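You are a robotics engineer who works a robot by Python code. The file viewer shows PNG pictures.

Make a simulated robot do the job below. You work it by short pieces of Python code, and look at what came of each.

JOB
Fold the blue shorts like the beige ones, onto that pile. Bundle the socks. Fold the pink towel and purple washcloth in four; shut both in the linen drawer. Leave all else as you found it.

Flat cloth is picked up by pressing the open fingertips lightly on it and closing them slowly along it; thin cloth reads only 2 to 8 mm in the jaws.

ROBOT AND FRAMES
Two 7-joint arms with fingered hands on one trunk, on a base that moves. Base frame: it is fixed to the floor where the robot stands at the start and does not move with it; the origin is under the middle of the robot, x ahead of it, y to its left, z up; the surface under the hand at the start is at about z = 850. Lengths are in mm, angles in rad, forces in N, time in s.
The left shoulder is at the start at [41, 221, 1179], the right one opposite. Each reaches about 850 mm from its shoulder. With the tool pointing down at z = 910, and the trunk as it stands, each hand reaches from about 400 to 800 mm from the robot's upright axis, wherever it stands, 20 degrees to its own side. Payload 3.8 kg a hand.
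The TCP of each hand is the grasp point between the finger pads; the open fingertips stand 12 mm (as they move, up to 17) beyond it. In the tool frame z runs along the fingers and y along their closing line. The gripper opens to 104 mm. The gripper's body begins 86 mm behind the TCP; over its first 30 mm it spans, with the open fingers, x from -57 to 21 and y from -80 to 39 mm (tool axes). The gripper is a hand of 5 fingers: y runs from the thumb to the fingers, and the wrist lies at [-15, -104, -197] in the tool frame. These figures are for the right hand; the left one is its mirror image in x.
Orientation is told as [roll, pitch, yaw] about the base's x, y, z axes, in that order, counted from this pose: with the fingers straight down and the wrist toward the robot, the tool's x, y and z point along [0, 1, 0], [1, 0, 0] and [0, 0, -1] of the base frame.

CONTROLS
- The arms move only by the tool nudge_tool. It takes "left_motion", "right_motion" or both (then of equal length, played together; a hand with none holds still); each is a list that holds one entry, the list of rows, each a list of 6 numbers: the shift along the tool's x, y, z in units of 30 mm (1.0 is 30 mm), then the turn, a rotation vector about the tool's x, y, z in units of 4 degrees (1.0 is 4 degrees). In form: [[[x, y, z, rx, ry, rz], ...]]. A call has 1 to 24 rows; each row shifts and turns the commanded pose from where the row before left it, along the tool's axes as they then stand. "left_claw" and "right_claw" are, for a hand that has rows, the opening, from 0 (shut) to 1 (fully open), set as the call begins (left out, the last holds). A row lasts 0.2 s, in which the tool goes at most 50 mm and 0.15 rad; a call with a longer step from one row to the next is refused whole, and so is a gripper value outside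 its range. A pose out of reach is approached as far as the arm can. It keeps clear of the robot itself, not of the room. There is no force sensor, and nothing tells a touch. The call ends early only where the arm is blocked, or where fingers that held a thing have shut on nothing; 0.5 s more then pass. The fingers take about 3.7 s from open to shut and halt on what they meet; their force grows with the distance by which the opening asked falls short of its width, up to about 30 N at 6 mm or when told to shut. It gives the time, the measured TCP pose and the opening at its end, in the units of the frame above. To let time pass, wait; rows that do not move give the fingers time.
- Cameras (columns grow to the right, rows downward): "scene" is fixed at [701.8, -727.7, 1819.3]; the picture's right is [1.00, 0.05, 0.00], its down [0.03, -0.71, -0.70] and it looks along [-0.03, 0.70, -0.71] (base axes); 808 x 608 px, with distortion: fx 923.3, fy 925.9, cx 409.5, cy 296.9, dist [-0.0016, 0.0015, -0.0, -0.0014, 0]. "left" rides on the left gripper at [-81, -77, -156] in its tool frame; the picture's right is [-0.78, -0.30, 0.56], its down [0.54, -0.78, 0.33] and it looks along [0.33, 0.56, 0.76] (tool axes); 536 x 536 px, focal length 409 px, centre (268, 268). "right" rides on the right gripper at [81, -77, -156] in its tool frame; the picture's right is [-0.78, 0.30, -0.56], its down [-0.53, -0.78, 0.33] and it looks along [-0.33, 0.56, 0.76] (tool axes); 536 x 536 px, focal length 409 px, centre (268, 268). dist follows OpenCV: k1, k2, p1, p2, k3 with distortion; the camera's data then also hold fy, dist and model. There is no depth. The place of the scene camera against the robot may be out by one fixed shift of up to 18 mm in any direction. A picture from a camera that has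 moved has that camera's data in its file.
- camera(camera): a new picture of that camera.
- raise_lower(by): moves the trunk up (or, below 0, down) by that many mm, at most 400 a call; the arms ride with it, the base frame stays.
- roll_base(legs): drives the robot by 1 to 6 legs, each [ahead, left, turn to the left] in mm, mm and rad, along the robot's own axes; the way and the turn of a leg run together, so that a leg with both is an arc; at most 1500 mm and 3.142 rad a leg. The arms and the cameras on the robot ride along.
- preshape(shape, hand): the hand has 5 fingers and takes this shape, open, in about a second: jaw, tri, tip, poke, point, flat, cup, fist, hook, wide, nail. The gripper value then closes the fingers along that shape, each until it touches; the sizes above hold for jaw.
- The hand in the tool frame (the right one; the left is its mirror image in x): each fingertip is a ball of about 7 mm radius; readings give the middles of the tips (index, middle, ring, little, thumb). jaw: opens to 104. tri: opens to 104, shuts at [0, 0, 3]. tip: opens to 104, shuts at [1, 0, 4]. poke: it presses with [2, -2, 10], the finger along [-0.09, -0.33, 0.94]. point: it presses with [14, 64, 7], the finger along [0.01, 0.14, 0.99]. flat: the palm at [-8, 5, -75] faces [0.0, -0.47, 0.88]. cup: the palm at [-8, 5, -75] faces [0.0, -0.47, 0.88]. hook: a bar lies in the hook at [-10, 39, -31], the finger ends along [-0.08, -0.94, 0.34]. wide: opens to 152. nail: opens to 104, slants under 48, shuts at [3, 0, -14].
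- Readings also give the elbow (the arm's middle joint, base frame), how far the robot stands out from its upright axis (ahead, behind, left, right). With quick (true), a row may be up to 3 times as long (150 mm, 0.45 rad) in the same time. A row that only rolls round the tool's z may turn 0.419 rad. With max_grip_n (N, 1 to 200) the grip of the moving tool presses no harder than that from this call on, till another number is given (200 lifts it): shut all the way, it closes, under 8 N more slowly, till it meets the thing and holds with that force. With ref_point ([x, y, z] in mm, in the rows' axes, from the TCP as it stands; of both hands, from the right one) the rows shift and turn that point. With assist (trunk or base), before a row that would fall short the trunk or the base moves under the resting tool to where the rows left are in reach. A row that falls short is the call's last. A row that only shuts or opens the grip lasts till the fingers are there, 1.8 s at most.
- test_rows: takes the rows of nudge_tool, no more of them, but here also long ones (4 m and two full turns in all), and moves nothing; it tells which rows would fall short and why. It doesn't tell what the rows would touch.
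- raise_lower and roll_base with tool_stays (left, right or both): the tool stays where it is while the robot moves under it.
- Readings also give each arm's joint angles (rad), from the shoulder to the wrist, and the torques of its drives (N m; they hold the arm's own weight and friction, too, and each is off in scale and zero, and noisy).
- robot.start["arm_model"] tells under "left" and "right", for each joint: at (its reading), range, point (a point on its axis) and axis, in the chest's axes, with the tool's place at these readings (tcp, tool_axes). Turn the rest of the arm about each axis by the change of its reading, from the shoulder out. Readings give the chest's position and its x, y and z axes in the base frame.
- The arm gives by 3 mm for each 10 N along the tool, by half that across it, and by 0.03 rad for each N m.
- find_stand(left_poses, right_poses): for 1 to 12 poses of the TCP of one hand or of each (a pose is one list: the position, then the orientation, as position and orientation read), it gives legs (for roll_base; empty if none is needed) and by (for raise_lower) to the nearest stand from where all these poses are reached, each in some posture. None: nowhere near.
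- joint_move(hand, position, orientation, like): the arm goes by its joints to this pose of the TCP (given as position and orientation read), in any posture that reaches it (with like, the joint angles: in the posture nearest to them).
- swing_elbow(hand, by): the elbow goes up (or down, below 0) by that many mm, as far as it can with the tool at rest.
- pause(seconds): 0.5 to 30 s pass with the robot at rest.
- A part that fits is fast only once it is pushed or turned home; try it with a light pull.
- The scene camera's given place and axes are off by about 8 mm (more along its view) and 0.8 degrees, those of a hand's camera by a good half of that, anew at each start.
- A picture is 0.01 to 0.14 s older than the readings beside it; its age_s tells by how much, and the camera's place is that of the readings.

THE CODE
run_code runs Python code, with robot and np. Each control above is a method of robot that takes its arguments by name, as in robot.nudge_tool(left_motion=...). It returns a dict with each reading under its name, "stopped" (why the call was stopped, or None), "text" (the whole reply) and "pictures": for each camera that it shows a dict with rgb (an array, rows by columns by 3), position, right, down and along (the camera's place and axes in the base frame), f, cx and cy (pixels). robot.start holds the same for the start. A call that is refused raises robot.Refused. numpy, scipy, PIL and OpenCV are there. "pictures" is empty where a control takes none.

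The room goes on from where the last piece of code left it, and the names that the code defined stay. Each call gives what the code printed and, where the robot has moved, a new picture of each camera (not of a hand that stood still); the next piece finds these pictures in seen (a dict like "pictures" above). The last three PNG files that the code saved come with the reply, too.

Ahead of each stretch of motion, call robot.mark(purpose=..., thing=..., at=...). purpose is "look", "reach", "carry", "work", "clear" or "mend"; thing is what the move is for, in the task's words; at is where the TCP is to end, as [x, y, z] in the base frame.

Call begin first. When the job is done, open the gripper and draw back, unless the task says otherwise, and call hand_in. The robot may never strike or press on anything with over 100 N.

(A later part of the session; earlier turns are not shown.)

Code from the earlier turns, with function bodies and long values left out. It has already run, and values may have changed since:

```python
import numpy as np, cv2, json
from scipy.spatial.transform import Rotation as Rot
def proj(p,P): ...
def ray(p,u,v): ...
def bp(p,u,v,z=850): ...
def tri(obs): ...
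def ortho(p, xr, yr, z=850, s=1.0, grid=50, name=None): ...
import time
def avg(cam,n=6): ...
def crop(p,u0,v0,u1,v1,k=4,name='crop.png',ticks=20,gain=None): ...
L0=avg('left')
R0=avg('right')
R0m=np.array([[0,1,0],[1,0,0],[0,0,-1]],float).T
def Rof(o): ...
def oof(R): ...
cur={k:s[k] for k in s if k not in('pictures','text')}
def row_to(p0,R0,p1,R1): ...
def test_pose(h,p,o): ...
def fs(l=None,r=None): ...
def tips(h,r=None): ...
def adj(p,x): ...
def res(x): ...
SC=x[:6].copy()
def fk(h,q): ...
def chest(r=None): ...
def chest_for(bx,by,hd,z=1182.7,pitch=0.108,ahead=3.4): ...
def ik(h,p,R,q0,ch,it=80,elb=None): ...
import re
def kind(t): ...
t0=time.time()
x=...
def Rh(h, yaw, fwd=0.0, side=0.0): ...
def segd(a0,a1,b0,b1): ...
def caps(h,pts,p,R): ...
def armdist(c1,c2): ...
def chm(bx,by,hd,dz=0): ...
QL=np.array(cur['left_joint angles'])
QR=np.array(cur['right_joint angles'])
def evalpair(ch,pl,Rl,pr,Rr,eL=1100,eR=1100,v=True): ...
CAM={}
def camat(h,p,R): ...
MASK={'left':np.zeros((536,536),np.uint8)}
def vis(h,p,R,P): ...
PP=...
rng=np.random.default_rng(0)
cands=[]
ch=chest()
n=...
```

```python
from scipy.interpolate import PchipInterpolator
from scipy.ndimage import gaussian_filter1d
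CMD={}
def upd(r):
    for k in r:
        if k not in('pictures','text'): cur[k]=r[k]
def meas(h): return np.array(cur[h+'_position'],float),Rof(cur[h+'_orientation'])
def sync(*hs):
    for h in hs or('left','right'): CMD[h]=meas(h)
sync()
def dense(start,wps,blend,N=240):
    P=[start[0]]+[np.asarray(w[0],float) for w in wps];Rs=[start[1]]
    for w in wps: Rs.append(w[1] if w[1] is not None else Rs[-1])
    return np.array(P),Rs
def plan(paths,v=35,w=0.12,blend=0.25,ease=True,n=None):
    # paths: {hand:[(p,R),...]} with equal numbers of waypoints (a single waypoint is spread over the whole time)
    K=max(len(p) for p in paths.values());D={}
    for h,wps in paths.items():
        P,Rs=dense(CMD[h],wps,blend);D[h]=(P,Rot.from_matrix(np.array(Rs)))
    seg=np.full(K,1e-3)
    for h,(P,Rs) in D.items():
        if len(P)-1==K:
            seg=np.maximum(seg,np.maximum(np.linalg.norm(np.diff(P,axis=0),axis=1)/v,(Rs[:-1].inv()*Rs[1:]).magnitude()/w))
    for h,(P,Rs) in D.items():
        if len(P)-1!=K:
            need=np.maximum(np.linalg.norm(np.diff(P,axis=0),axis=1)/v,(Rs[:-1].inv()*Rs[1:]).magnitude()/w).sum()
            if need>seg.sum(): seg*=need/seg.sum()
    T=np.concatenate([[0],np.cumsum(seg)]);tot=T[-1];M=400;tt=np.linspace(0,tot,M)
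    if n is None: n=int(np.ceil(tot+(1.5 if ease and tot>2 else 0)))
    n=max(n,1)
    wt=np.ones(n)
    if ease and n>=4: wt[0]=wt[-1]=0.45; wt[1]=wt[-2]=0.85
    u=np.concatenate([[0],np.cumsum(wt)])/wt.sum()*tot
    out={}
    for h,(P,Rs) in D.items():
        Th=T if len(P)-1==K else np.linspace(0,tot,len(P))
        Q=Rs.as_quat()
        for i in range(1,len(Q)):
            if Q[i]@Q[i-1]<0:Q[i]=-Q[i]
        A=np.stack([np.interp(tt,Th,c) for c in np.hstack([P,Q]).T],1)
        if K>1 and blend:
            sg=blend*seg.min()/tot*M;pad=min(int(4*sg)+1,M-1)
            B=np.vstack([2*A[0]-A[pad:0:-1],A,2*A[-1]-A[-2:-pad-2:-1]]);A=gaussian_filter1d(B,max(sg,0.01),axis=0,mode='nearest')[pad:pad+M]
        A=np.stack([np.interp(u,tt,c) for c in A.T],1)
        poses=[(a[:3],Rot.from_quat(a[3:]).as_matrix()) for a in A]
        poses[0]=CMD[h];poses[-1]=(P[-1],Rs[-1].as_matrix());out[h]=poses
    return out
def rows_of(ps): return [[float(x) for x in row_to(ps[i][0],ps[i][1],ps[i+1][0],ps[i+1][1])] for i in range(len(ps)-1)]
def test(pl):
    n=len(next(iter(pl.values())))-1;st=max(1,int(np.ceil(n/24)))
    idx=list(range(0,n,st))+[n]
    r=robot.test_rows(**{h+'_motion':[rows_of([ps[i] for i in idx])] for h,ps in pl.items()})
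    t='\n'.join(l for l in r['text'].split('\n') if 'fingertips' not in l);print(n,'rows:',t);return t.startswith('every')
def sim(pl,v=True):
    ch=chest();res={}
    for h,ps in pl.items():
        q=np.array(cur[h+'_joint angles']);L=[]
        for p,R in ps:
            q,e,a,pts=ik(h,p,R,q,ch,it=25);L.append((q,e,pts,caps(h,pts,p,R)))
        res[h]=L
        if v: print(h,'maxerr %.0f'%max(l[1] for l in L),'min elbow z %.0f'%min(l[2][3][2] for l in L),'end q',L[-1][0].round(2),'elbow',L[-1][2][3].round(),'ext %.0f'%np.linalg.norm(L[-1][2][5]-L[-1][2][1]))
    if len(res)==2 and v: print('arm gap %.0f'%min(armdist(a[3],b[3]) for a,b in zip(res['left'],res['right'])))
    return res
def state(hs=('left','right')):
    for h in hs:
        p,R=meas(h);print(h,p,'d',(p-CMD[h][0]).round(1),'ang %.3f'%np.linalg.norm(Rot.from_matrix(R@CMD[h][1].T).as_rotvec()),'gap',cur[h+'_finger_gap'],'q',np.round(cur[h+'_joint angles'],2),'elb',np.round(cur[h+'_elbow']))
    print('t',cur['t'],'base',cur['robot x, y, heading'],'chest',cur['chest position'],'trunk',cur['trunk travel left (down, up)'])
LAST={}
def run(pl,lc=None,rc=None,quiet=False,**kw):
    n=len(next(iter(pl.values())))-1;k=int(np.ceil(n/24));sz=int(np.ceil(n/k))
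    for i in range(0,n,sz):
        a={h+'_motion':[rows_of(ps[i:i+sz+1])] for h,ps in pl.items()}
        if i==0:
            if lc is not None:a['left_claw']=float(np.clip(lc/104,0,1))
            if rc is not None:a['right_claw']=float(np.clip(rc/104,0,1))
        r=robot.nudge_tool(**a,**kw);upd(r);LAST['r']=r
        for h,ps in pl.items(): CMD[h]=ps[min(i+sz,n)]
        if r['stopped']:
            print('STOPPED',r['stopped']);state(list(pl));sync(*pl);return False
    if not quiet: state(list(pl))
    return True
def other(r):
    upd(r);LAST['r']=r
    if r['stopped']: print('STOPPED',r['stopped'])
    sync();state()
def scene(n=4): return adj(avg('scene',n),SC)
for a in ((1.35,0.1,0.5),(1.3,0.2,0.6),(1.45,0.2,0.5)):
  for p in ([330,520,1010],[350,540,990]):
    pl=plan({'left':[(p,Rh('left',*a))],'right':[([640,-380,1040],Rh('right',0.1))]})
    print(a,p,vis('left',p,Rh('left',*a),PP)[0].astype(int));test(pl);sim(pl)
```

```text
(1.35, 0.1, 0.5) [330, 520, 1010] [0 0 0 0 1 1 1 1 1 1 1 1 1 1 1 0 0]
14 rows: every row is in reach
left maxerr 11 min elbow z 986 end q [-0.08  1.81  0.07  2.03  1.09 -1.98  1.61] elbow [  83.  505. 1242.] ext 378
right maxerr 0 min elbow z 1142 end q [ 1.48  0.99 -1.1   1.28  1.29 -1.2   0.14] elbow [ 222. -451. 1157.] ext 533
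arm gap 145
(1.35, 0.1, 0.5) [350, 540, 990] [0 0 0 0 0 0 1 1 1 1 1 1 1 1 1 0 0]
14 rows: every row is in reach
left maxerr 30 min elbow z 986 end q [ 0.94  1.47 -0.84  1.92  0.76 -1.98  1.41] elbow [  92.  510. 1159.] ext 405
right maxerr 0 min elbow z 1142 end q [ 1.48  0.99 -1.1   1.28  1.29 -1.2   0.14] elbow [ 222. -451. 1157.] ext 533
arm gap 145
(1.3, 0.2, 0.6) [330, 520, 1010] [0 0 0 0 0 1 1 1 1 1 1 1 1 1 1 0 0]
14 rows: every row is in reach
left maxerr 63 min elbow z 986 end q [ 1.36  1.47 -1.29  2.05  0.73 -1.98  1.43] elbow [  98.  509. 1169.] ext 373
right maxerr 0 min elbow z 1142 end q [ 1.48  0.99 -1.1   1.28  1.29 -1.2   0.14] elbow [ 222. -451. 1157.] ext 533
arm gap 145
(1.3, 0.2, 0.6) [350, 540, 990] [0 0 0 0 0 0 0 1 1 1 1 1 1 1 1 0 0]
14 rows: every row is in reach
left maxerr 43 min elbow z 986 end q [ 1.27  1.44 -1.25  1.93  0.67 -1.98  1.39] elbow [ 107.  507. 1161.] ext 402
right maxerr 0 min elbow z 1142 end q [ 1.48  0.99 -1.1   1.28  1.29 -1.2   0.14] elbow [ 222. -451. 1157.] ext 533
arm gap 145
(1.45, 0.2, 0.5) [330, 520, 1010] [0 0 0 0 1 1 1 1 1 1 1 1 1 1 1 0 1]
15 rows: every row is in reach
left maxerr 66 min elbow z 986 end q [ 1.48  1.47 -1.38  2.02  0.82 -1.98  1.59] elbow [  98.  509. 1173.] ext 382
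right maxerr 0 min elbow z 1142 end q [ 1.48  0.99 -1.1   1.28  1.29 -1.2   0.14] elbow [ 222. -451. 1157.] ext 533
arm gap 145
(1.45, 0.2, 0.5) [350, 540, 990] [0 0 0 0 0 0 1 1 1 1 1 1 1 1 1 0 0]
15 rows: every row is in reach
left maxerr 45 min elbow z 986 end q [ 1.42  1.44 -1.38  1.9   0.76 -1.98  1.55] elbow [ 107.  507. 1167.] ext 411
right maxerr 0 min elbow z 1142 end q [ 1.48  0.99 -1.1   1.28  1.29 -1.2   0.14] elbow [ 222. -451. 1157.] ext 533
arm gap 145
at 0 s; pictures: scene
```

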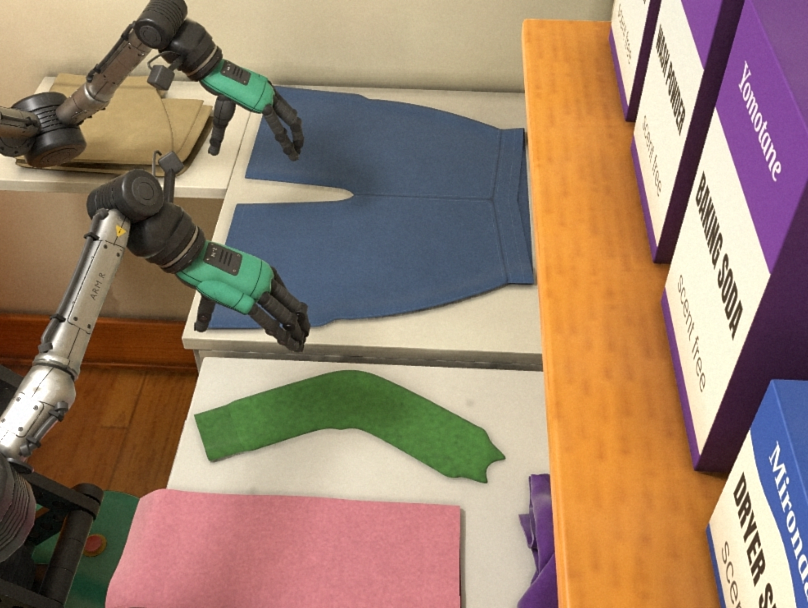

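```python
robot.mark(purpose='look',thing='beige shorts (the model fold), on the way to the blue shorts',at=[320,520,1010])
pl=plan({'left':[([320,520,1010],Rh('left',1.38,0.05,0.58))],'right':[([640,-380,1040],Rh('right',0.1))]})
if test(pl): run(pl,lc=62,rc=62)
L1=avg('left');R1=avg('right');S=scene()
crop(L1,180,0,536,400,3,'c1.png',gain=0.8);crop(S,0,50,280,220,6,'c2.png');
```

```text
14 rows: every row is in reach
left [ 319.9  519.9 1010.5] d [-0.1 -0.1  0.5] ang 0.002 gap 62.5 q [-0.12  1.94  0.04  1.98  1.25 -1.92  1.61] elb [  94.  493. 1276.]
right [ 639.6 -380.3 1039.5] d [-0.4 -0.3 -0.5] ang 0.004 gap 62.8 q [ 1.47  1.   -1.08  1.29  1.28 -1.2   0.14] elb [ 221. -452. 1154.]
t 3.3 base [-1.8, 1.2, 0.002] chest [1.8, -0.0, 1181.9] trunk [-255.0, 202.0]
at 3 s; pictures: scene, right, left, c1.png, c2.png
```

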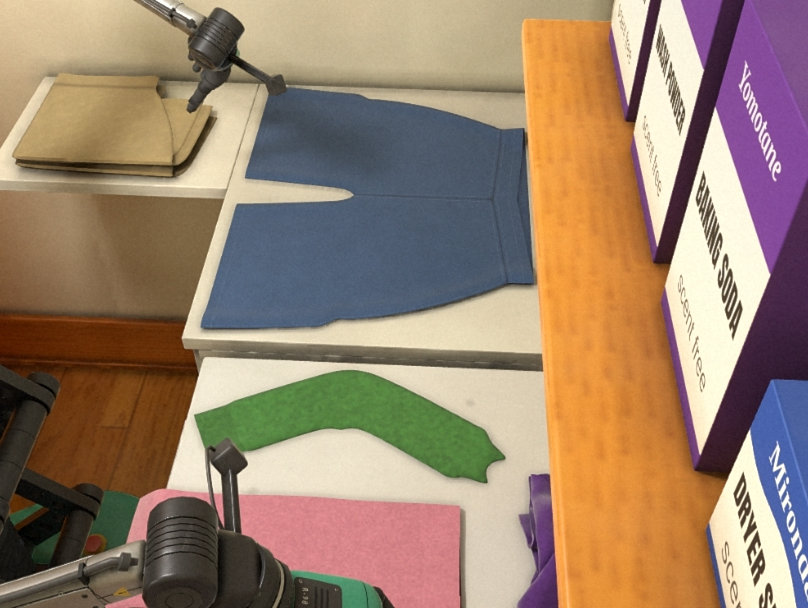

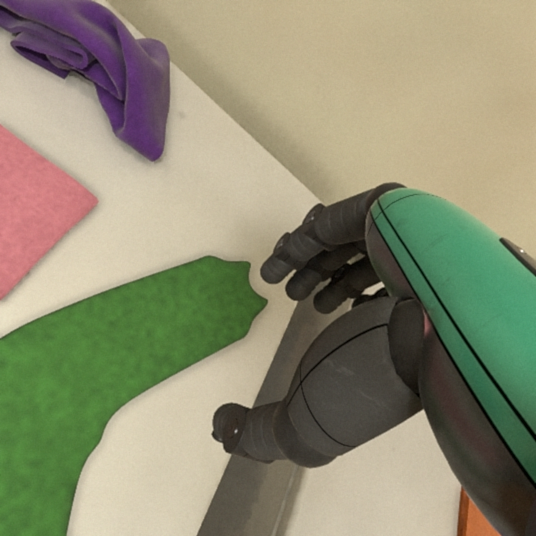

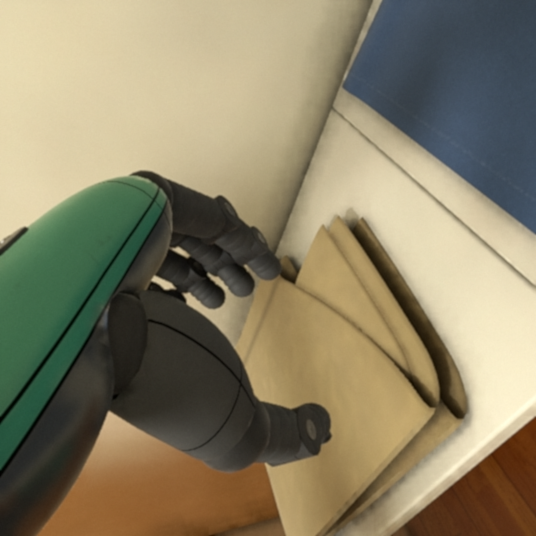

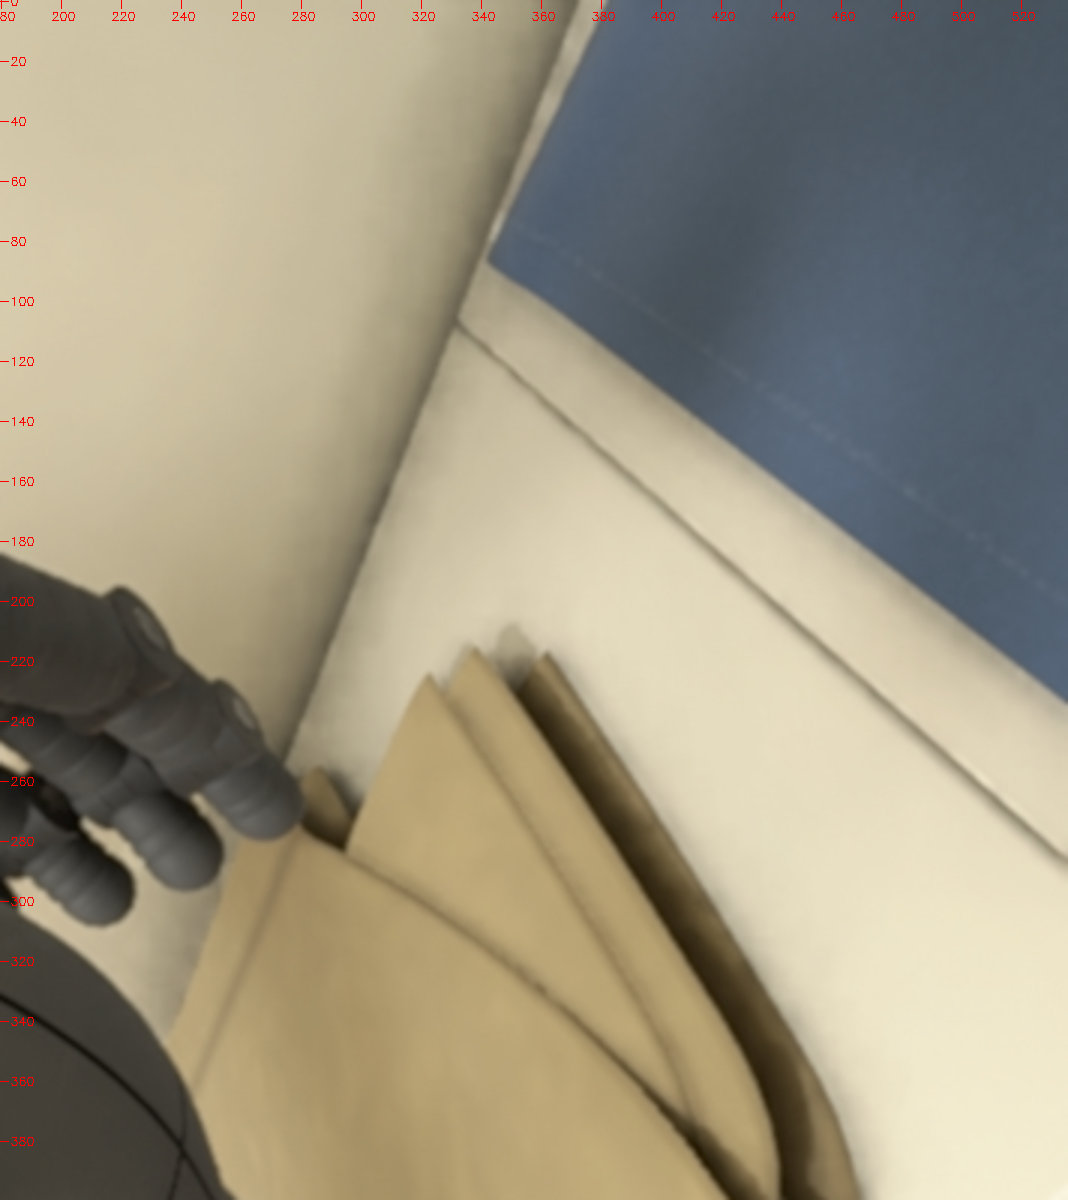

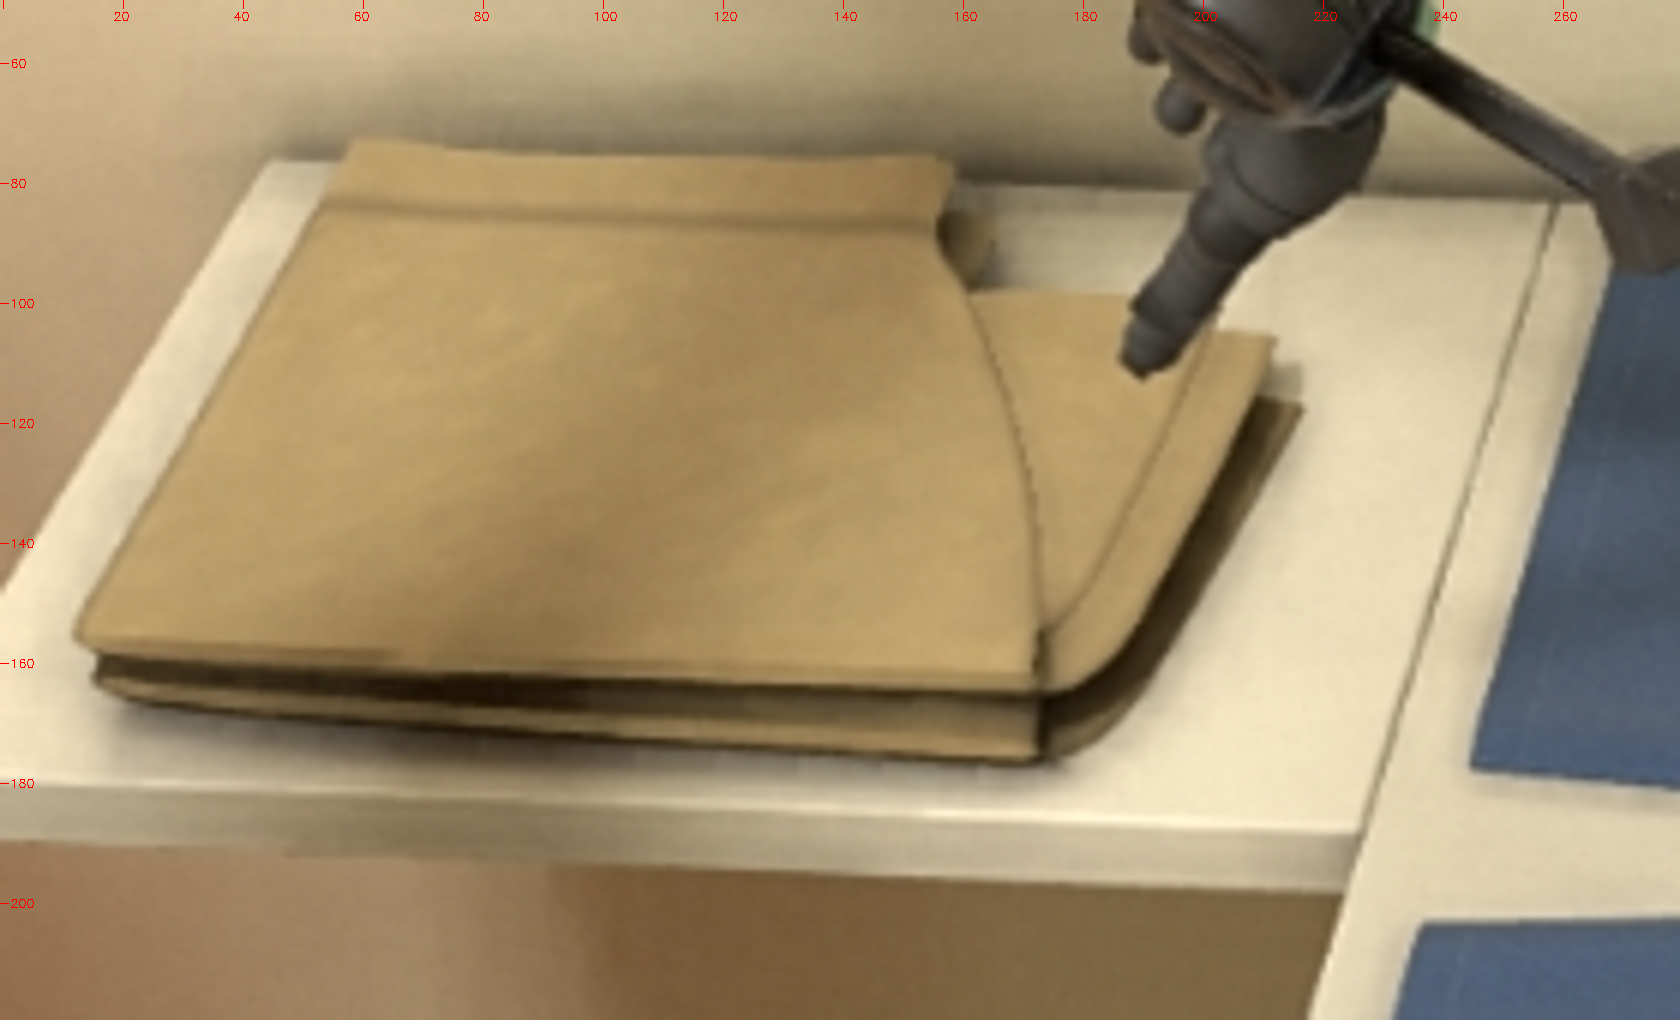

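```python
LC=x[6:12].copy() if False else None
for n,a,b in (('inner hem',(322.5,224),(203,99.5)),('outer hem',(337.5,215),(212,105.5)),('low hem',(362,216.5),(217,117)),('top fold R',(435,407),(173,163)),('low fold R',(464,419),(173,175)),('waist seam',(281,277),(155.5,88)),('blue hem',(342,87),(268,87)),('wall joint',(331.5,107),(258.5,83.5))):
    print(n,tri([(L1,*a),(S,*b)]))
for z in (880,890): print(z,[bp(S,u,v,z) for u,v in((12,155),(59,72.5),(158,76),(173,161))])
ortho(R1,(450,1050),(-700,50),853,1.6,name='o_right.png');
crop(R1,0,0,200,220,5,'c1.png',gain=0.6);
crop(S,0,340,160,608,4,'c2.png',gain=0.5);
```

```text
inner hem (array([250.5, 738. , 847.2]), array([0.5, 0.5]))
outer hem (array([267.6, 731.3, 839. ]), array([0.3, 0.3]))
low hem (array([279.7, 711.7, 825.8]), array([1., 1.]))
top fold R (array([252.6, 510.1, 869.6]), array([2.8, 2.8]))
low fold R (array([253.1, 498. , 853.4]), array([3.3, 3.3]))
waist seam (array([160. , 751.5, 861.2]), array([1.5, 1.5]))
blue hem (array([ 479.5,  285.6, 1171.7]), array([1.3, 1.3]))
wall joint (array([342.5, 833.6, 828. ]), array([6.3, 6.3]))
880 [array([-19.8, 506.2, 880. ]), array([-21.3, 761.1, 880. ]), array([166.3, 760.2, 880. ]), array([253.6, 505.6, 880. ])]
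890 [array([-12.1, 493.3, 890. ]), array([-13.6, 745.4, 890. ]), array([172. , 744.6, 890. ]), array([258.4, 492.6, 890. ])]
at 3 s; pictures: o_right.png, c1.png, c2.png
```

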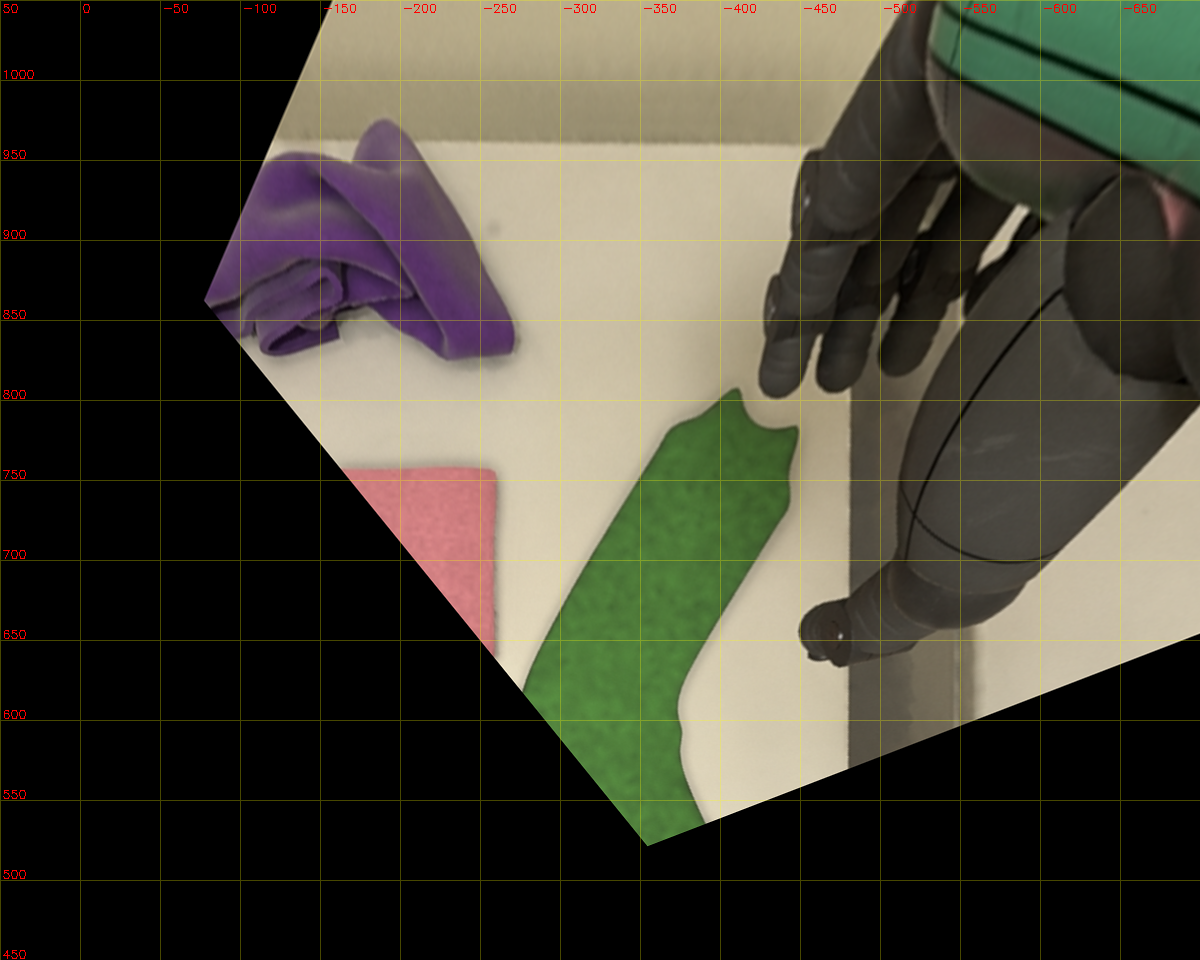

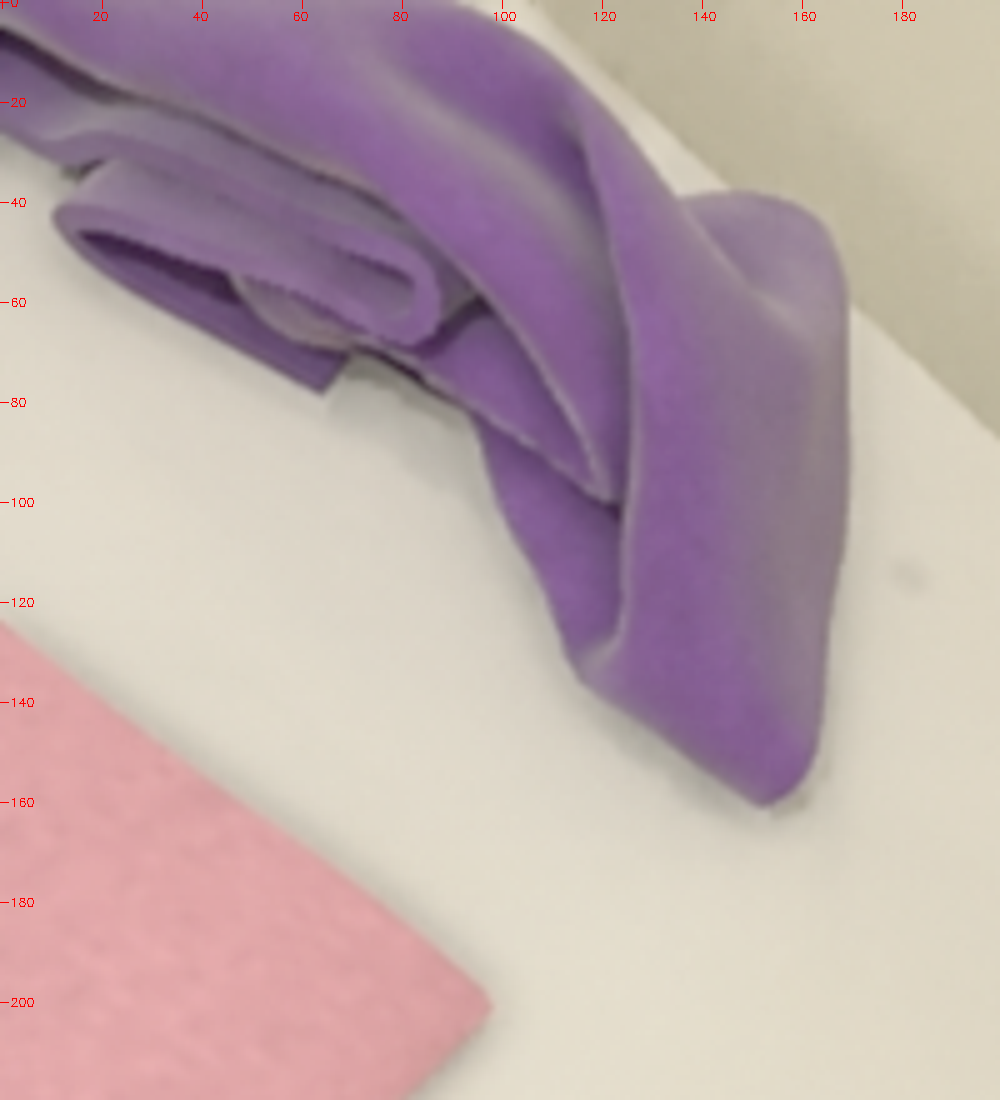

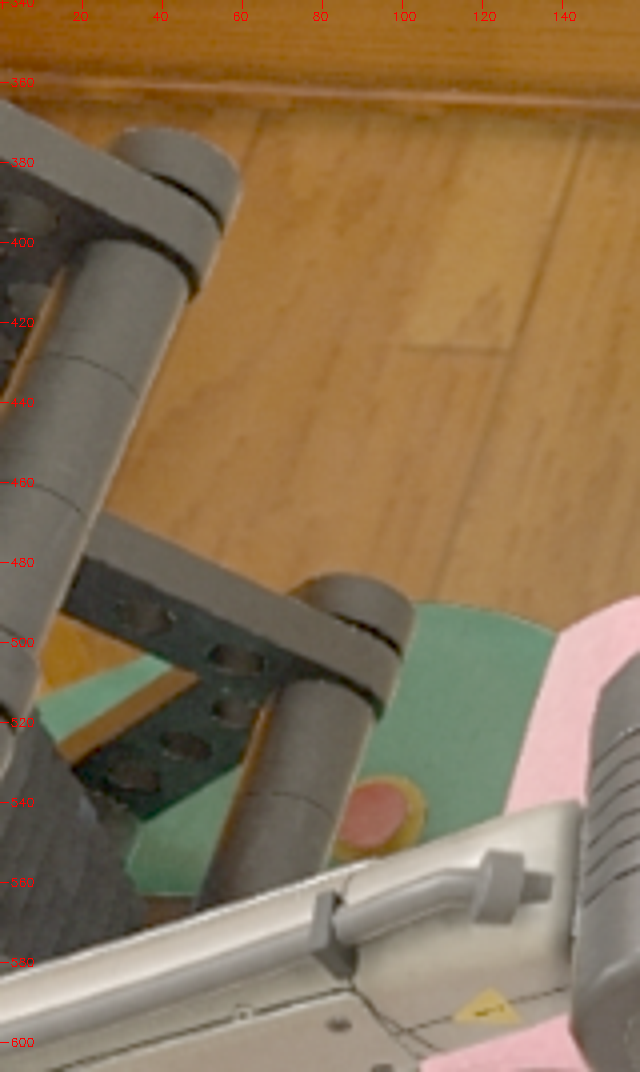

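```python
def leg_to(x,y,hd,frm=None):
    bx,by,h0=frm or cur['robot x, y, heading'];th=hd-h0
    d=Rot.from_euler('z',-(h0+th/2)).apply([x-bx,y-by,0])[:2]*(1 if abs(th)<1e-6 else (th/2)/np.sin(th/2))
    return [float(d[0]),float(d[1]),float(th)]
robot.mark(purpose='reach',thing='blue shorts, left edge',at=[400,725,865])
other(robot.roll_base(legs=[[-5,120,0.5]],tool_stays='left'))
print(LAST['r']['text'])
```

```text
STOPPED stopped in leg 1: the robot was blocked (the scanner: something stands in the base's way); the commanded pose is now the measured one
left [ 321.2  518.8 1010.5] d [0. 0. 0.] ang 0.000 gap 62.5 q [-0.7   2.46  0.59  1.81  1.55 -1.78  1.73] elb [ 116.  495. 1323.]
right [ 704.5 -150.2 1039.3] d [0. 0. 0.] ang 0.000 gap 62.8 q [ 1.47  0.99 -1.08  1.29  1.28 -1.2   0.15] elb [ 317. -324. 1154.]
t 8.0 base [-9.0, 57.1, 0.249] chest [-8.0, 59.1, 1181.9] trunk [-254.0, 203.0]
t: 8.0
left_position: [321.2, 518.8, 1010.5]
left_orientation: [0.578, -0.051, 1.38]
left_finger_gap: 62.5
left_shape: jaw
left_fingertips: [[-5.9, 37.2, 4.5], [11.3, 38.1, 3.9], [27.6, 39.0, 0.3], [41.6, 39.8, -11.6], [0.2, -38.8, 3.1]]
left_joint angles: [-0.705, 2.464, 0.59, 1.806, 1.552, -1.778, 1.733]
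left_joint torques: [13.96, 3.43, 6.29, -3.2, -0.53, -0.68, 0.06]
left_elbow: [116.0, 494.8, 1322.9]
right_position: [704.5, -150.2, 1039.3]
right_orientation: [0.0, 0.0, 0.347]
right_finger_gap: 62.8
right_shape: jaw
right_fingertips: [[5.6, 37.9, 4.3], [-11.0, 38.3, 3.8], [-27.3, 38.1, -0.6], [-42.9, 40.3, -12.0], [-0.4, -39.6, 3.5]]
right_joint angles: [1.473, 0.993, -1.077, 1.288, 1.276, -1.203, 0.147]
right_joint torques: [14.5, 2.05, 7.21, 1.71, -0.22, 0.78, -0.03]
right_elbow: [317.1, -324.0, 1154.1]
trunk travel left (down, up): [-254.0, 203.0]
robot x, y, heading: [-9.0, 57.1, 0.249]
stands out: [710.0, 340.0, 470.0, 520.0]
chest position: [-8.0, 59.1, 1181.9]
chest axes: [[0.9626, 0.2479, -0.109], [-0.2494, 0.9684, 0.0], [0.1055, 0.0271, 0.994]]
stopped in leg 1: the robot was blocked (the scanner: something stands in the base's way); the commanded pose is now the measured one
at 8 s; pictures: scene, right
```

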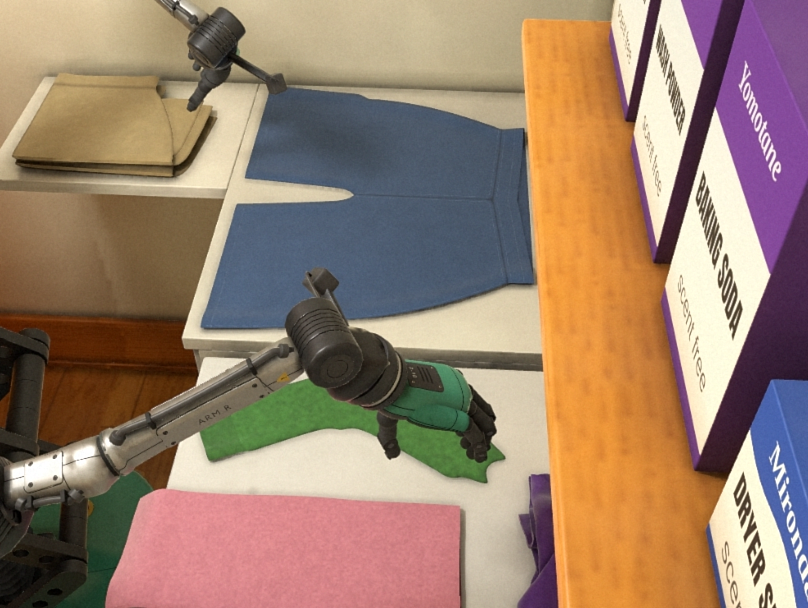

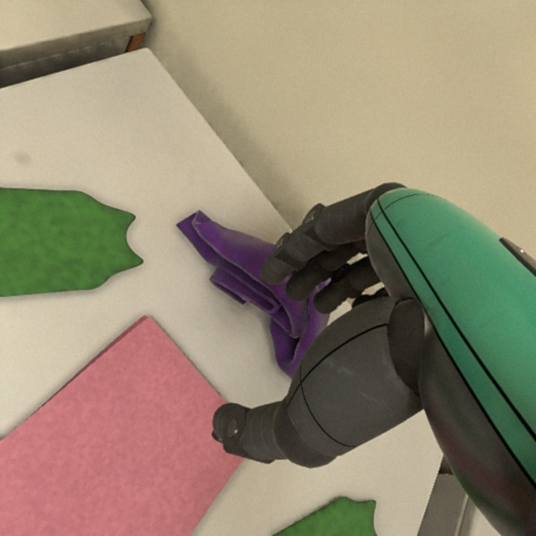

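```python
S=scene();R2=avg('right');L2=avg('left')
crop(S,0,300,220,608,4,'c1.png',gain=0.5);
crop(L2,180,330,536,536,4,'c2.png',gain=0.6);
for lp in ([0,700,860,0,0,1.57],[-400,700,860,0,0,1.57],[-800,700,860,0,0,1.57],[-1200,700,860,0,0,1.57],[600,700,860,0,0,0.3],[700,700,860,0,0,0.3],[800,600,860,0,0,0.3],[800,500,860,0,0,0.3],[900,-300,860,0,0,0],[900,-500,860,0,0,0],[900,-700,860,0,0,0],[900,-900,860,0,0,0]):
    print(lp,fs(l=[lp]),fs(r=[lp]))
```

```text
[0, 700, 860, 0, 0, 1.57] ([], 0.0) ([[75.0, 0.0, 0.0], [0.0, 0.0, 1.571]], -100.0)
[-400, 700, 860, 0, 0, 1.57] ([], 0.0) ([[-375.0, 0.0, 0.0], [0.0, 0.0, 1.571]], -200.0)
[-800, 700, 860, 0, 0, 1.57] ([[-600.0, 75.0, 0.0]], 0.0) ([[-825.0, 150.0, 0.0], [0.0, 0.0, 1.571]], -100.0)
[-1200, 700, 860, 0, 0, 1.57] ([[-900.0, 150.0, 0.0]], 0.0) ([[-1125.0, 225.0, 0.0], [0.0, 0.0, 1.571]], -200.0)
[600, 700, 860, 0, 0, 0.3] ([[75.0, 0.0, 0.0], [0.0, 0.0, -0.262]], -200.0) ([[75.0, 0.0, 0.0], [0.0, 0.0, 1.571]], -200.0)
[700, 700, 860, 0, 0, 0.3] ([[75.0, 0.0, 0.0], [0.0, 0.0, -0.262]], -200.0) ([[75.0, 0.0, 0.0], [0.0, 0.0, 1.571]], -200.0)
[800, 600, 860, 0, 0, 0.3] ([[75.0, 0.0, 0.0], [0.0, 0.0, -0.524]], -200.0) ([[75.0, 0.0, 0.0], [0.0, 0.0, 1.571]], -100.0)
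[800, 500, 860, 0, 0, 0.3] ([[75.0, 0.0, 0.0], [0.0, 0.0, -0.524]], -200.0) ([[75.0, 0.0, 0.0], [0.0, 0.0, 1.571]], -100.0)
[900, -300, 860, 0, 0, 0] ([[-75.0, -450.0, 0.0], [0.0, 0.0, -1.047]], -200.0) ([[0.0, -150.0, 0.0], [0.0, 0.0, 0.524]], -200.0)
[900, -500, 860, 0, 0, 0] ([[-75.0, -600.0, 0.0], [0.0, 0.0, -1.047]], -200.0) ([[-75.0, -600.0, 0.0], [0.0, 0.0, 0.524]], -200.0)
[900, -700, 860, 0, 0, 0] ([[-75.0, -600.0, 0.0], [0.0, 0.0, -1.571]], -200.0) ([[-75.0, -600.0, 0.0], [0.0, 0.0, 0.524]], -200.0)
[900, -900, 860, 0, 0, 0] ([[-75.0, -600.0, 0.0], [0.0, 0.0, -1.571]], -200.0) ([[-75.0, -600.0, 0.0], [0.0, 0.0, 0.262]], -200.0)
at 8 s; pictures: scene, c1.png, c2.png
```

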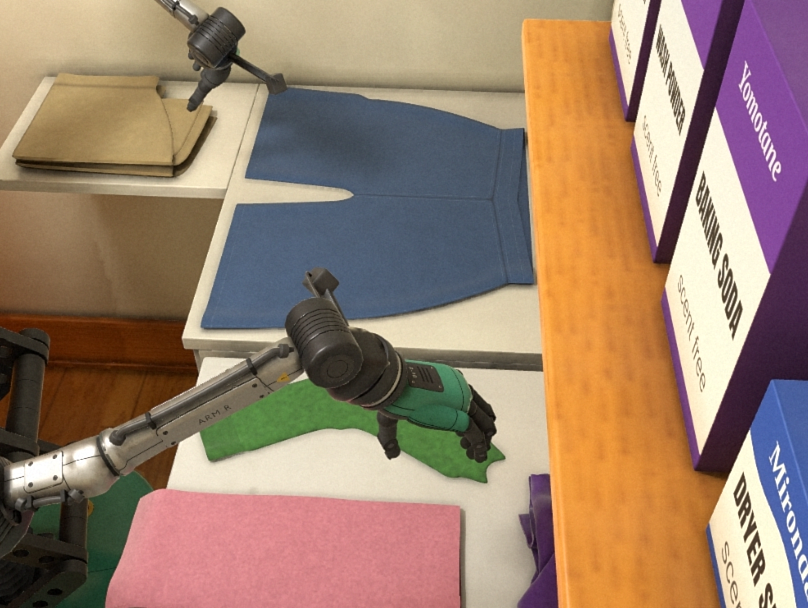

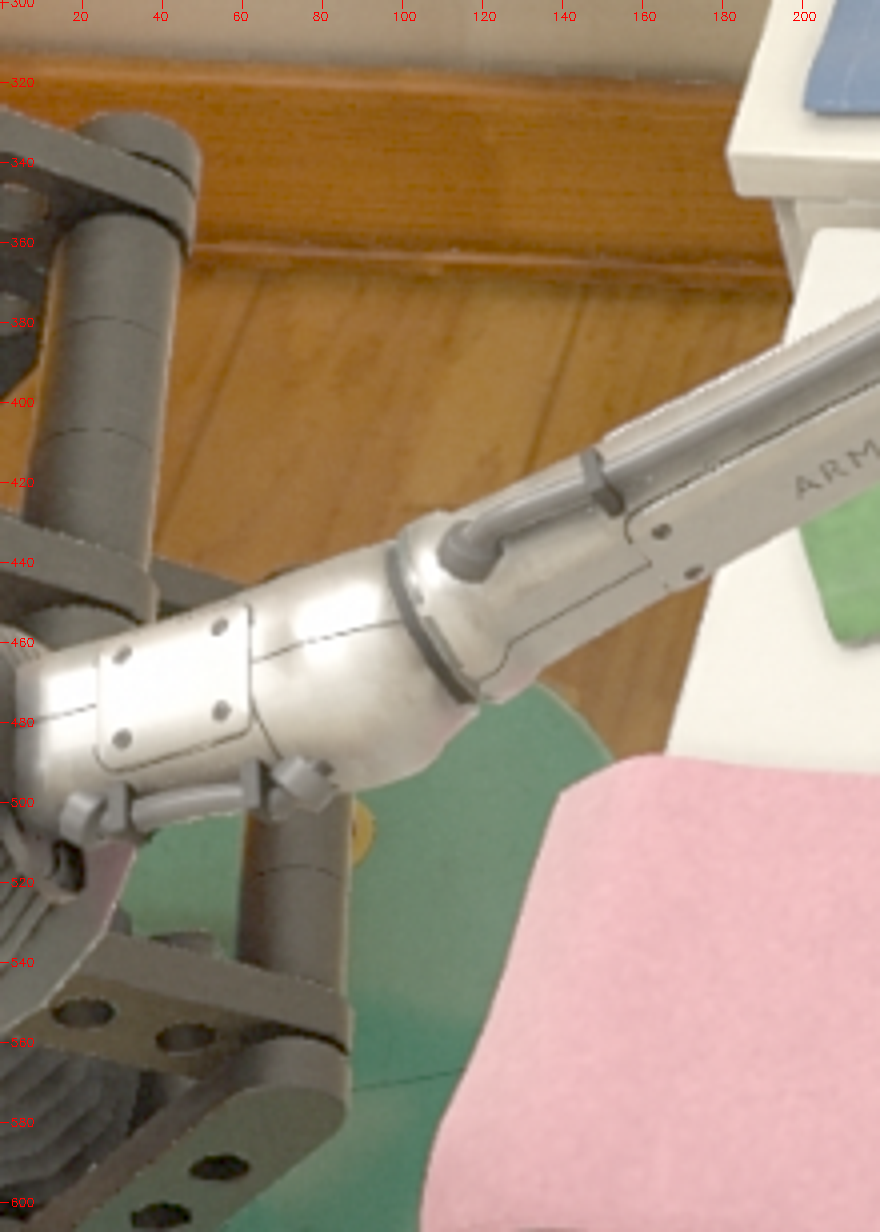

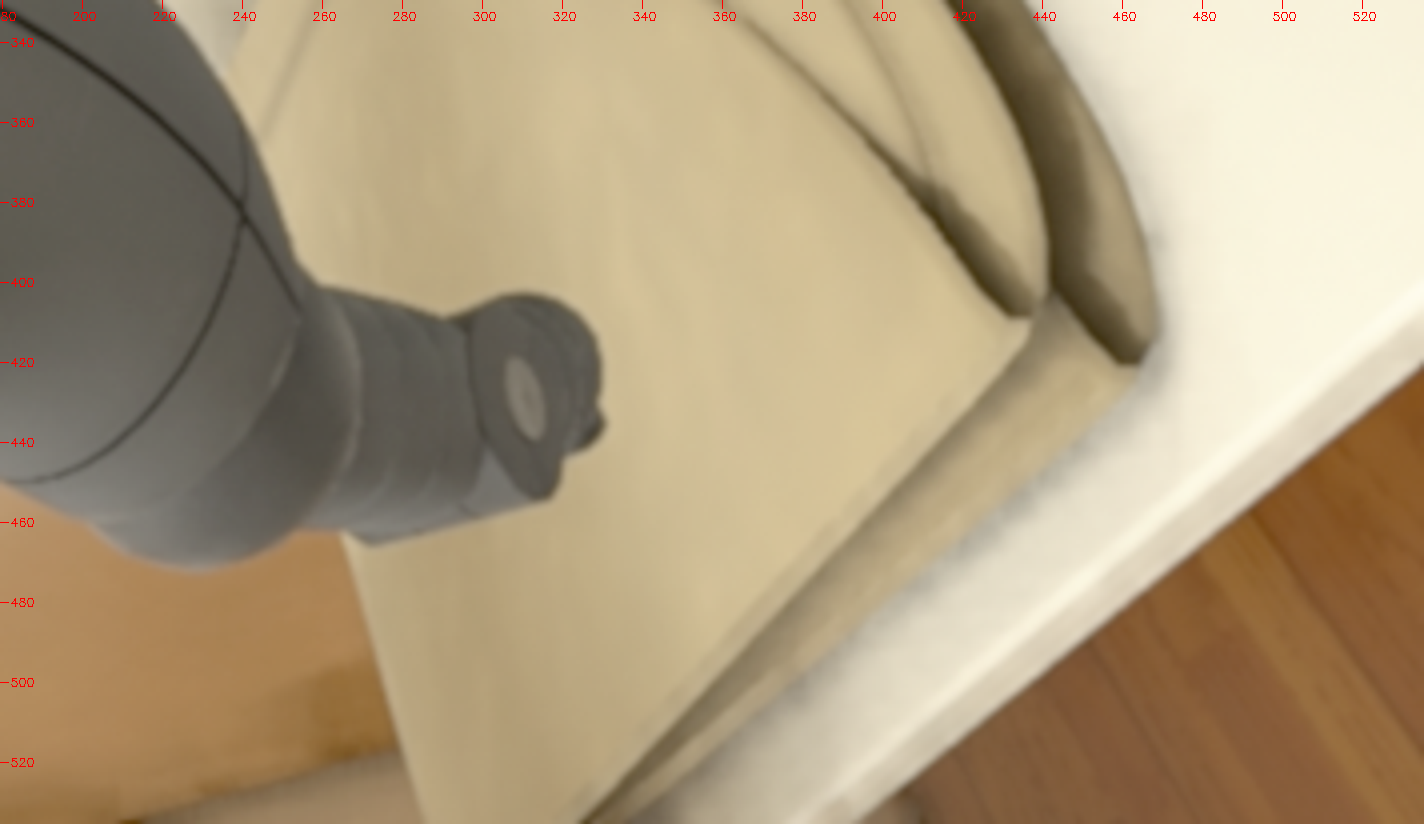

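```python
def stand_xy(legs):
    bx,by,h0=cur['robot x, y, heading']
    if legs and (legs[0][0] or legs[0][1]):
        d=Rot.from_euler('z',h0).apply([legs[0][0],legs[0][1],0]);return (round(bx+d[0]),round(by+d[1]))
    return (round(bx),round(by))
found=set();t0=time.time()
for X in range(-1500,1001,125):
    row=[]
    for Y in (850,925,1000,1075,1150,1250,1350):
        l,b=fs(l=[[X,Y,860,0,0,1.57 if X<400 else 0.9]])
        row.append(None if l is None else stand_xy(l))
    print(X,row)
print(time.time()-t0)
```

```text
-1500 [(-1227, -21), None, None, None, None, None, None]
-1375 [(-1227, -21), None, None, None, None, None, None]
-1250 [(-1155, -2), None, None, None, None, None, None]
-1125 [(-1155, -2), (-1155, -2), None, None, None, None, None]
-1000 [(-846, -1), None, None, None, None, None, None]
-875 [(-846, -1), (-846, -1), None, None, None, None, None]
-750 [(-846, -1), (-846, -1), None, None, None, None, None]
-625 [(-609, -18), None, None, None, None, None, None]
-500 [(-536, 0), None, None, None, None, None, None]
-375 [(-300, -17), None, None, None, None, None, None]
-250 [(-9, 57), (64, 76), None, None, None, None, None]
-125 [(-9, 57), (-9, 57), None, None, None, None, None]
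0 [(-9, 57), (64, 76), (64, 76), None, None, None, None]
125 [(-9, 57), (64, 76), (64, 76), None, None, None, None]
250 [(64, 76), (64, 76), None, None, None, None, None]
375 [(64, 76), (64, 76), None, None, None, None, None]
500 [(64, 76), None, None, None, None, None, None]
625 [None, None, None, None, None, None, None]
750 [None, None, None, None, None, None, None]
875 [None, None, None, None, None, None, None]
1000 [None, None, None, None, None, None, None]
29.57259511947632
at 8 s; pictures: scene
```

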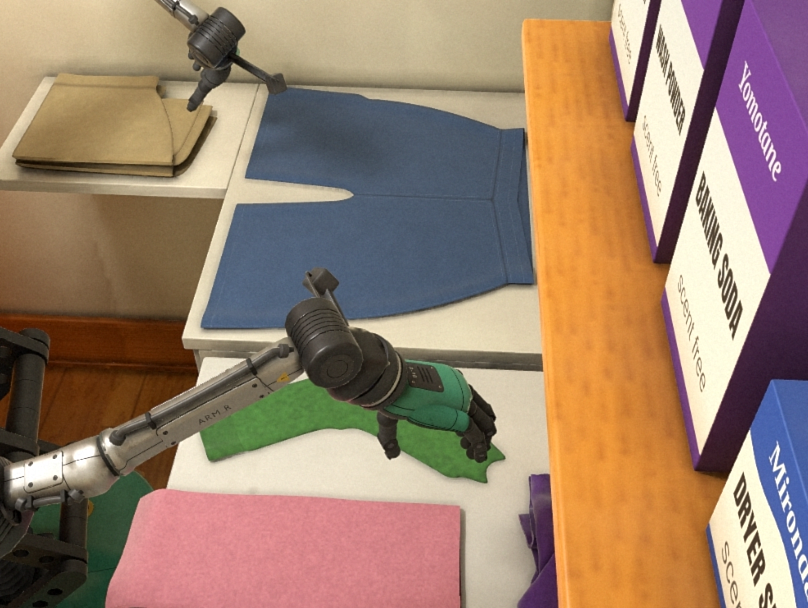

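```python
QLs=np.array([1.8,0.1,-1.6,1.2,1.0,-1.5,1.4]);QL=QLs;QR=np.array([1.7,0.7,-1.3,0.8,1.5,-0.9,-0.5])
for (bx,by,hd,dz) in ((55,50,1.1,-200),(55,50,1.2,-200),(55,50,1.3,-200),(40,40,1.2,-200)):
    print('pick',bx,by,hd,dz); evalpair(chm(bx,by,hd,dz),[400,725,865],Rh('left',1.45),[815,622,865],Rh('right',1.35,0,0.35),eL=1060,eR=1030)
for (bx,by,hd,dz) in ((55,-220,1.2,-200),):
    print('layW',bx,by,hd,dz); evalpair(chm(bx,by,hd,dz),[400,380,980],Rh('left',1.45,0.3),[815,320,880],Rh('right',1.3,0.4,0.3),eL=1060,eR=1030)
    print('layH',bx,by,hd,dz); evalpair(chm(bx,by,hd,dz),[400,215,880],Rh('left',1.3,0.4),[760,-80,980],Rh('right',0.6,0.2,0.),eL=1060,eR=1030)
q,e,a,pts=ik('left',[340,560,1000],Rh('left',1.0),[1.3,1.2,-1.3,1.8,0.8,-1.9,1.4],chest(),elb=1190);print(q.round(2),e,a,pts[3])
```

```text
pick 55 50 1.1 -200
  L err 0 0.00 ext 597 [ 2.23 -0.06 -2.01  0.77  1.55 -1.25  1.19] [  75.  482. 1059.] 
  R err 34 0.00 ext 622 [ 1.98  0.43 -1.52  0.31  1.46 -0.97 -0.47] [ 515.  257. 1000.] gap 158
pick 55 50 1.2 -200
  L err 5 0.01 ext 622 [ 2.11 -0.37 -1.94  0.29  1.56 -1.26  0.96] [ 108.  432. 1021.] 
  R err 15 0.00 ext 620 [ 2.02  0.59 -1.63  0.37  1.55 -0.97 -0.48] [ 524.  269. 1006.] gap 158
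pick 55 50 1.3 -200
  L err 66 0.09 ext 621 [ 2.04 -0.36 -1.55  0.33  1.13 -1.31  0.97] [  68.  437. 1014.] 
  R err 0 0.00 ext 620 [ 2.09  0.72 -1.79  0.38  1.68 -0.96 -0.51] [ 527.  284. 1014.] gap 158
pick 40 40 1.2 -200
  L err 47 0.06 ext 622 [ 2.04 -0.3  -1.57  0.31  1.14 -1.31  0.97] [  79.  437. 1014.] 
  R err 35 0.00 ext 622 [ 1.98  0.56 -1.52  0.31  1.48 -0.97 -0.51] [ 505.  265. 1000.] gap 158
layW 55 -220 1.2 -200
  L err 0 0.00 ext 564 [ 2.18 -0.11 -1.45  1.07  0.86 -1.62  1.33] [  47.  202. 1060.] 
  R err 0 0.00 ext 556 [ 2.33  1.04 -2.14  1.13  1.48 -0.46  0.11] [ 585. -130. 1029.] gap 188
layH 55 -220 1.2 -200
  L err 0 0.00 ext 458 [ 2.2  -0.11 -1.65  1.68  0.88 -1.74  1.85] [  48.  201. 1060.] 
  R err 0 0.00 ext 393 [ 1.62  2.24 -0.9   1.97  1.55 -1.15  0.46] [ 475. -422. 1030.] gap 149
[ 1.6   1.48 -1.43  2.12  0.96 -1.51  1.39] 9.218493894143032e-08 0.0 [ -43.488  575.933 1177.562]
at 8 s; pictures: none, as the robot has not moved
```

```python
def jpath(h,q1,n=10):
    q0=np.array(cur[h+'_joint angles']);cp,cR=chest()
    for t in np.linspace(0,1,n+1):
        p,R,pts,_=fk(h,q0+t*(q1-q0));print('%.1f'%t,(cR@p+cp).round(),'elb',(cR@pts[3]+cp).round(),'wr',(cR@pts[5]+cp).round())
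jpath('left',q)
pl=plan({'left':[([400,520,1000],Rh('left',0.8))]});test(pl);sim(pl);
```

```text
0.0 [ 321.  519. 1011.] elb [ 117.  495. 1323.] wr [ 393.  390. 1179.]
0.1 [ 292.  586. 1050.] elb [  64.  509. 1343.] wr [ 362.  453. 1215.]
0.2 [ 253.  637. 1072.] elb [  11.  520. 1348.] wr [ 322.  506. 1240.]
0.3 [ 215.  670. 1075.] elb [ -37.  529. 1337.] wr [ 280.  547. 1250.]
0.4 [ 188.  688. 1062.] elb [ -76.  538. 1315.] wr [ 244.  574. 1246.]
0.5 [ 179.  690. 1039.] elb [-101.  546. 1284.] wr [ 221.  587. 1232.]
0.6 [ 188.  680. 1013.] elb [-113.  553. 1251.] wr [ 213.  587. 1214.]
0.7 [215. 660. 992.] elb [-110.  561. 1219.] wr [ 218.  574. 1199.]
0.8 [254. 631. 982.] elb [ -96.  567. 1194.] wr [ 233.  551. 1190.]
0.9 [298. 596. 985.] elb [ -72.  573. 1180.] wr [ 253.  518. 1190.]
1.0 [ 340.  560. 1000.] elb [ -43.  576. 1178.] wr [ 271.  480. 1197.]
9 rows: every row is in reach
left maxerr 0 min elbow z 1274 end q [-0.55  2.02  0.57  2.01  1.17 -1.15  1.44] elbow [  13.  558. 1274.] ext 383
at 8 s; pictures: scene
```

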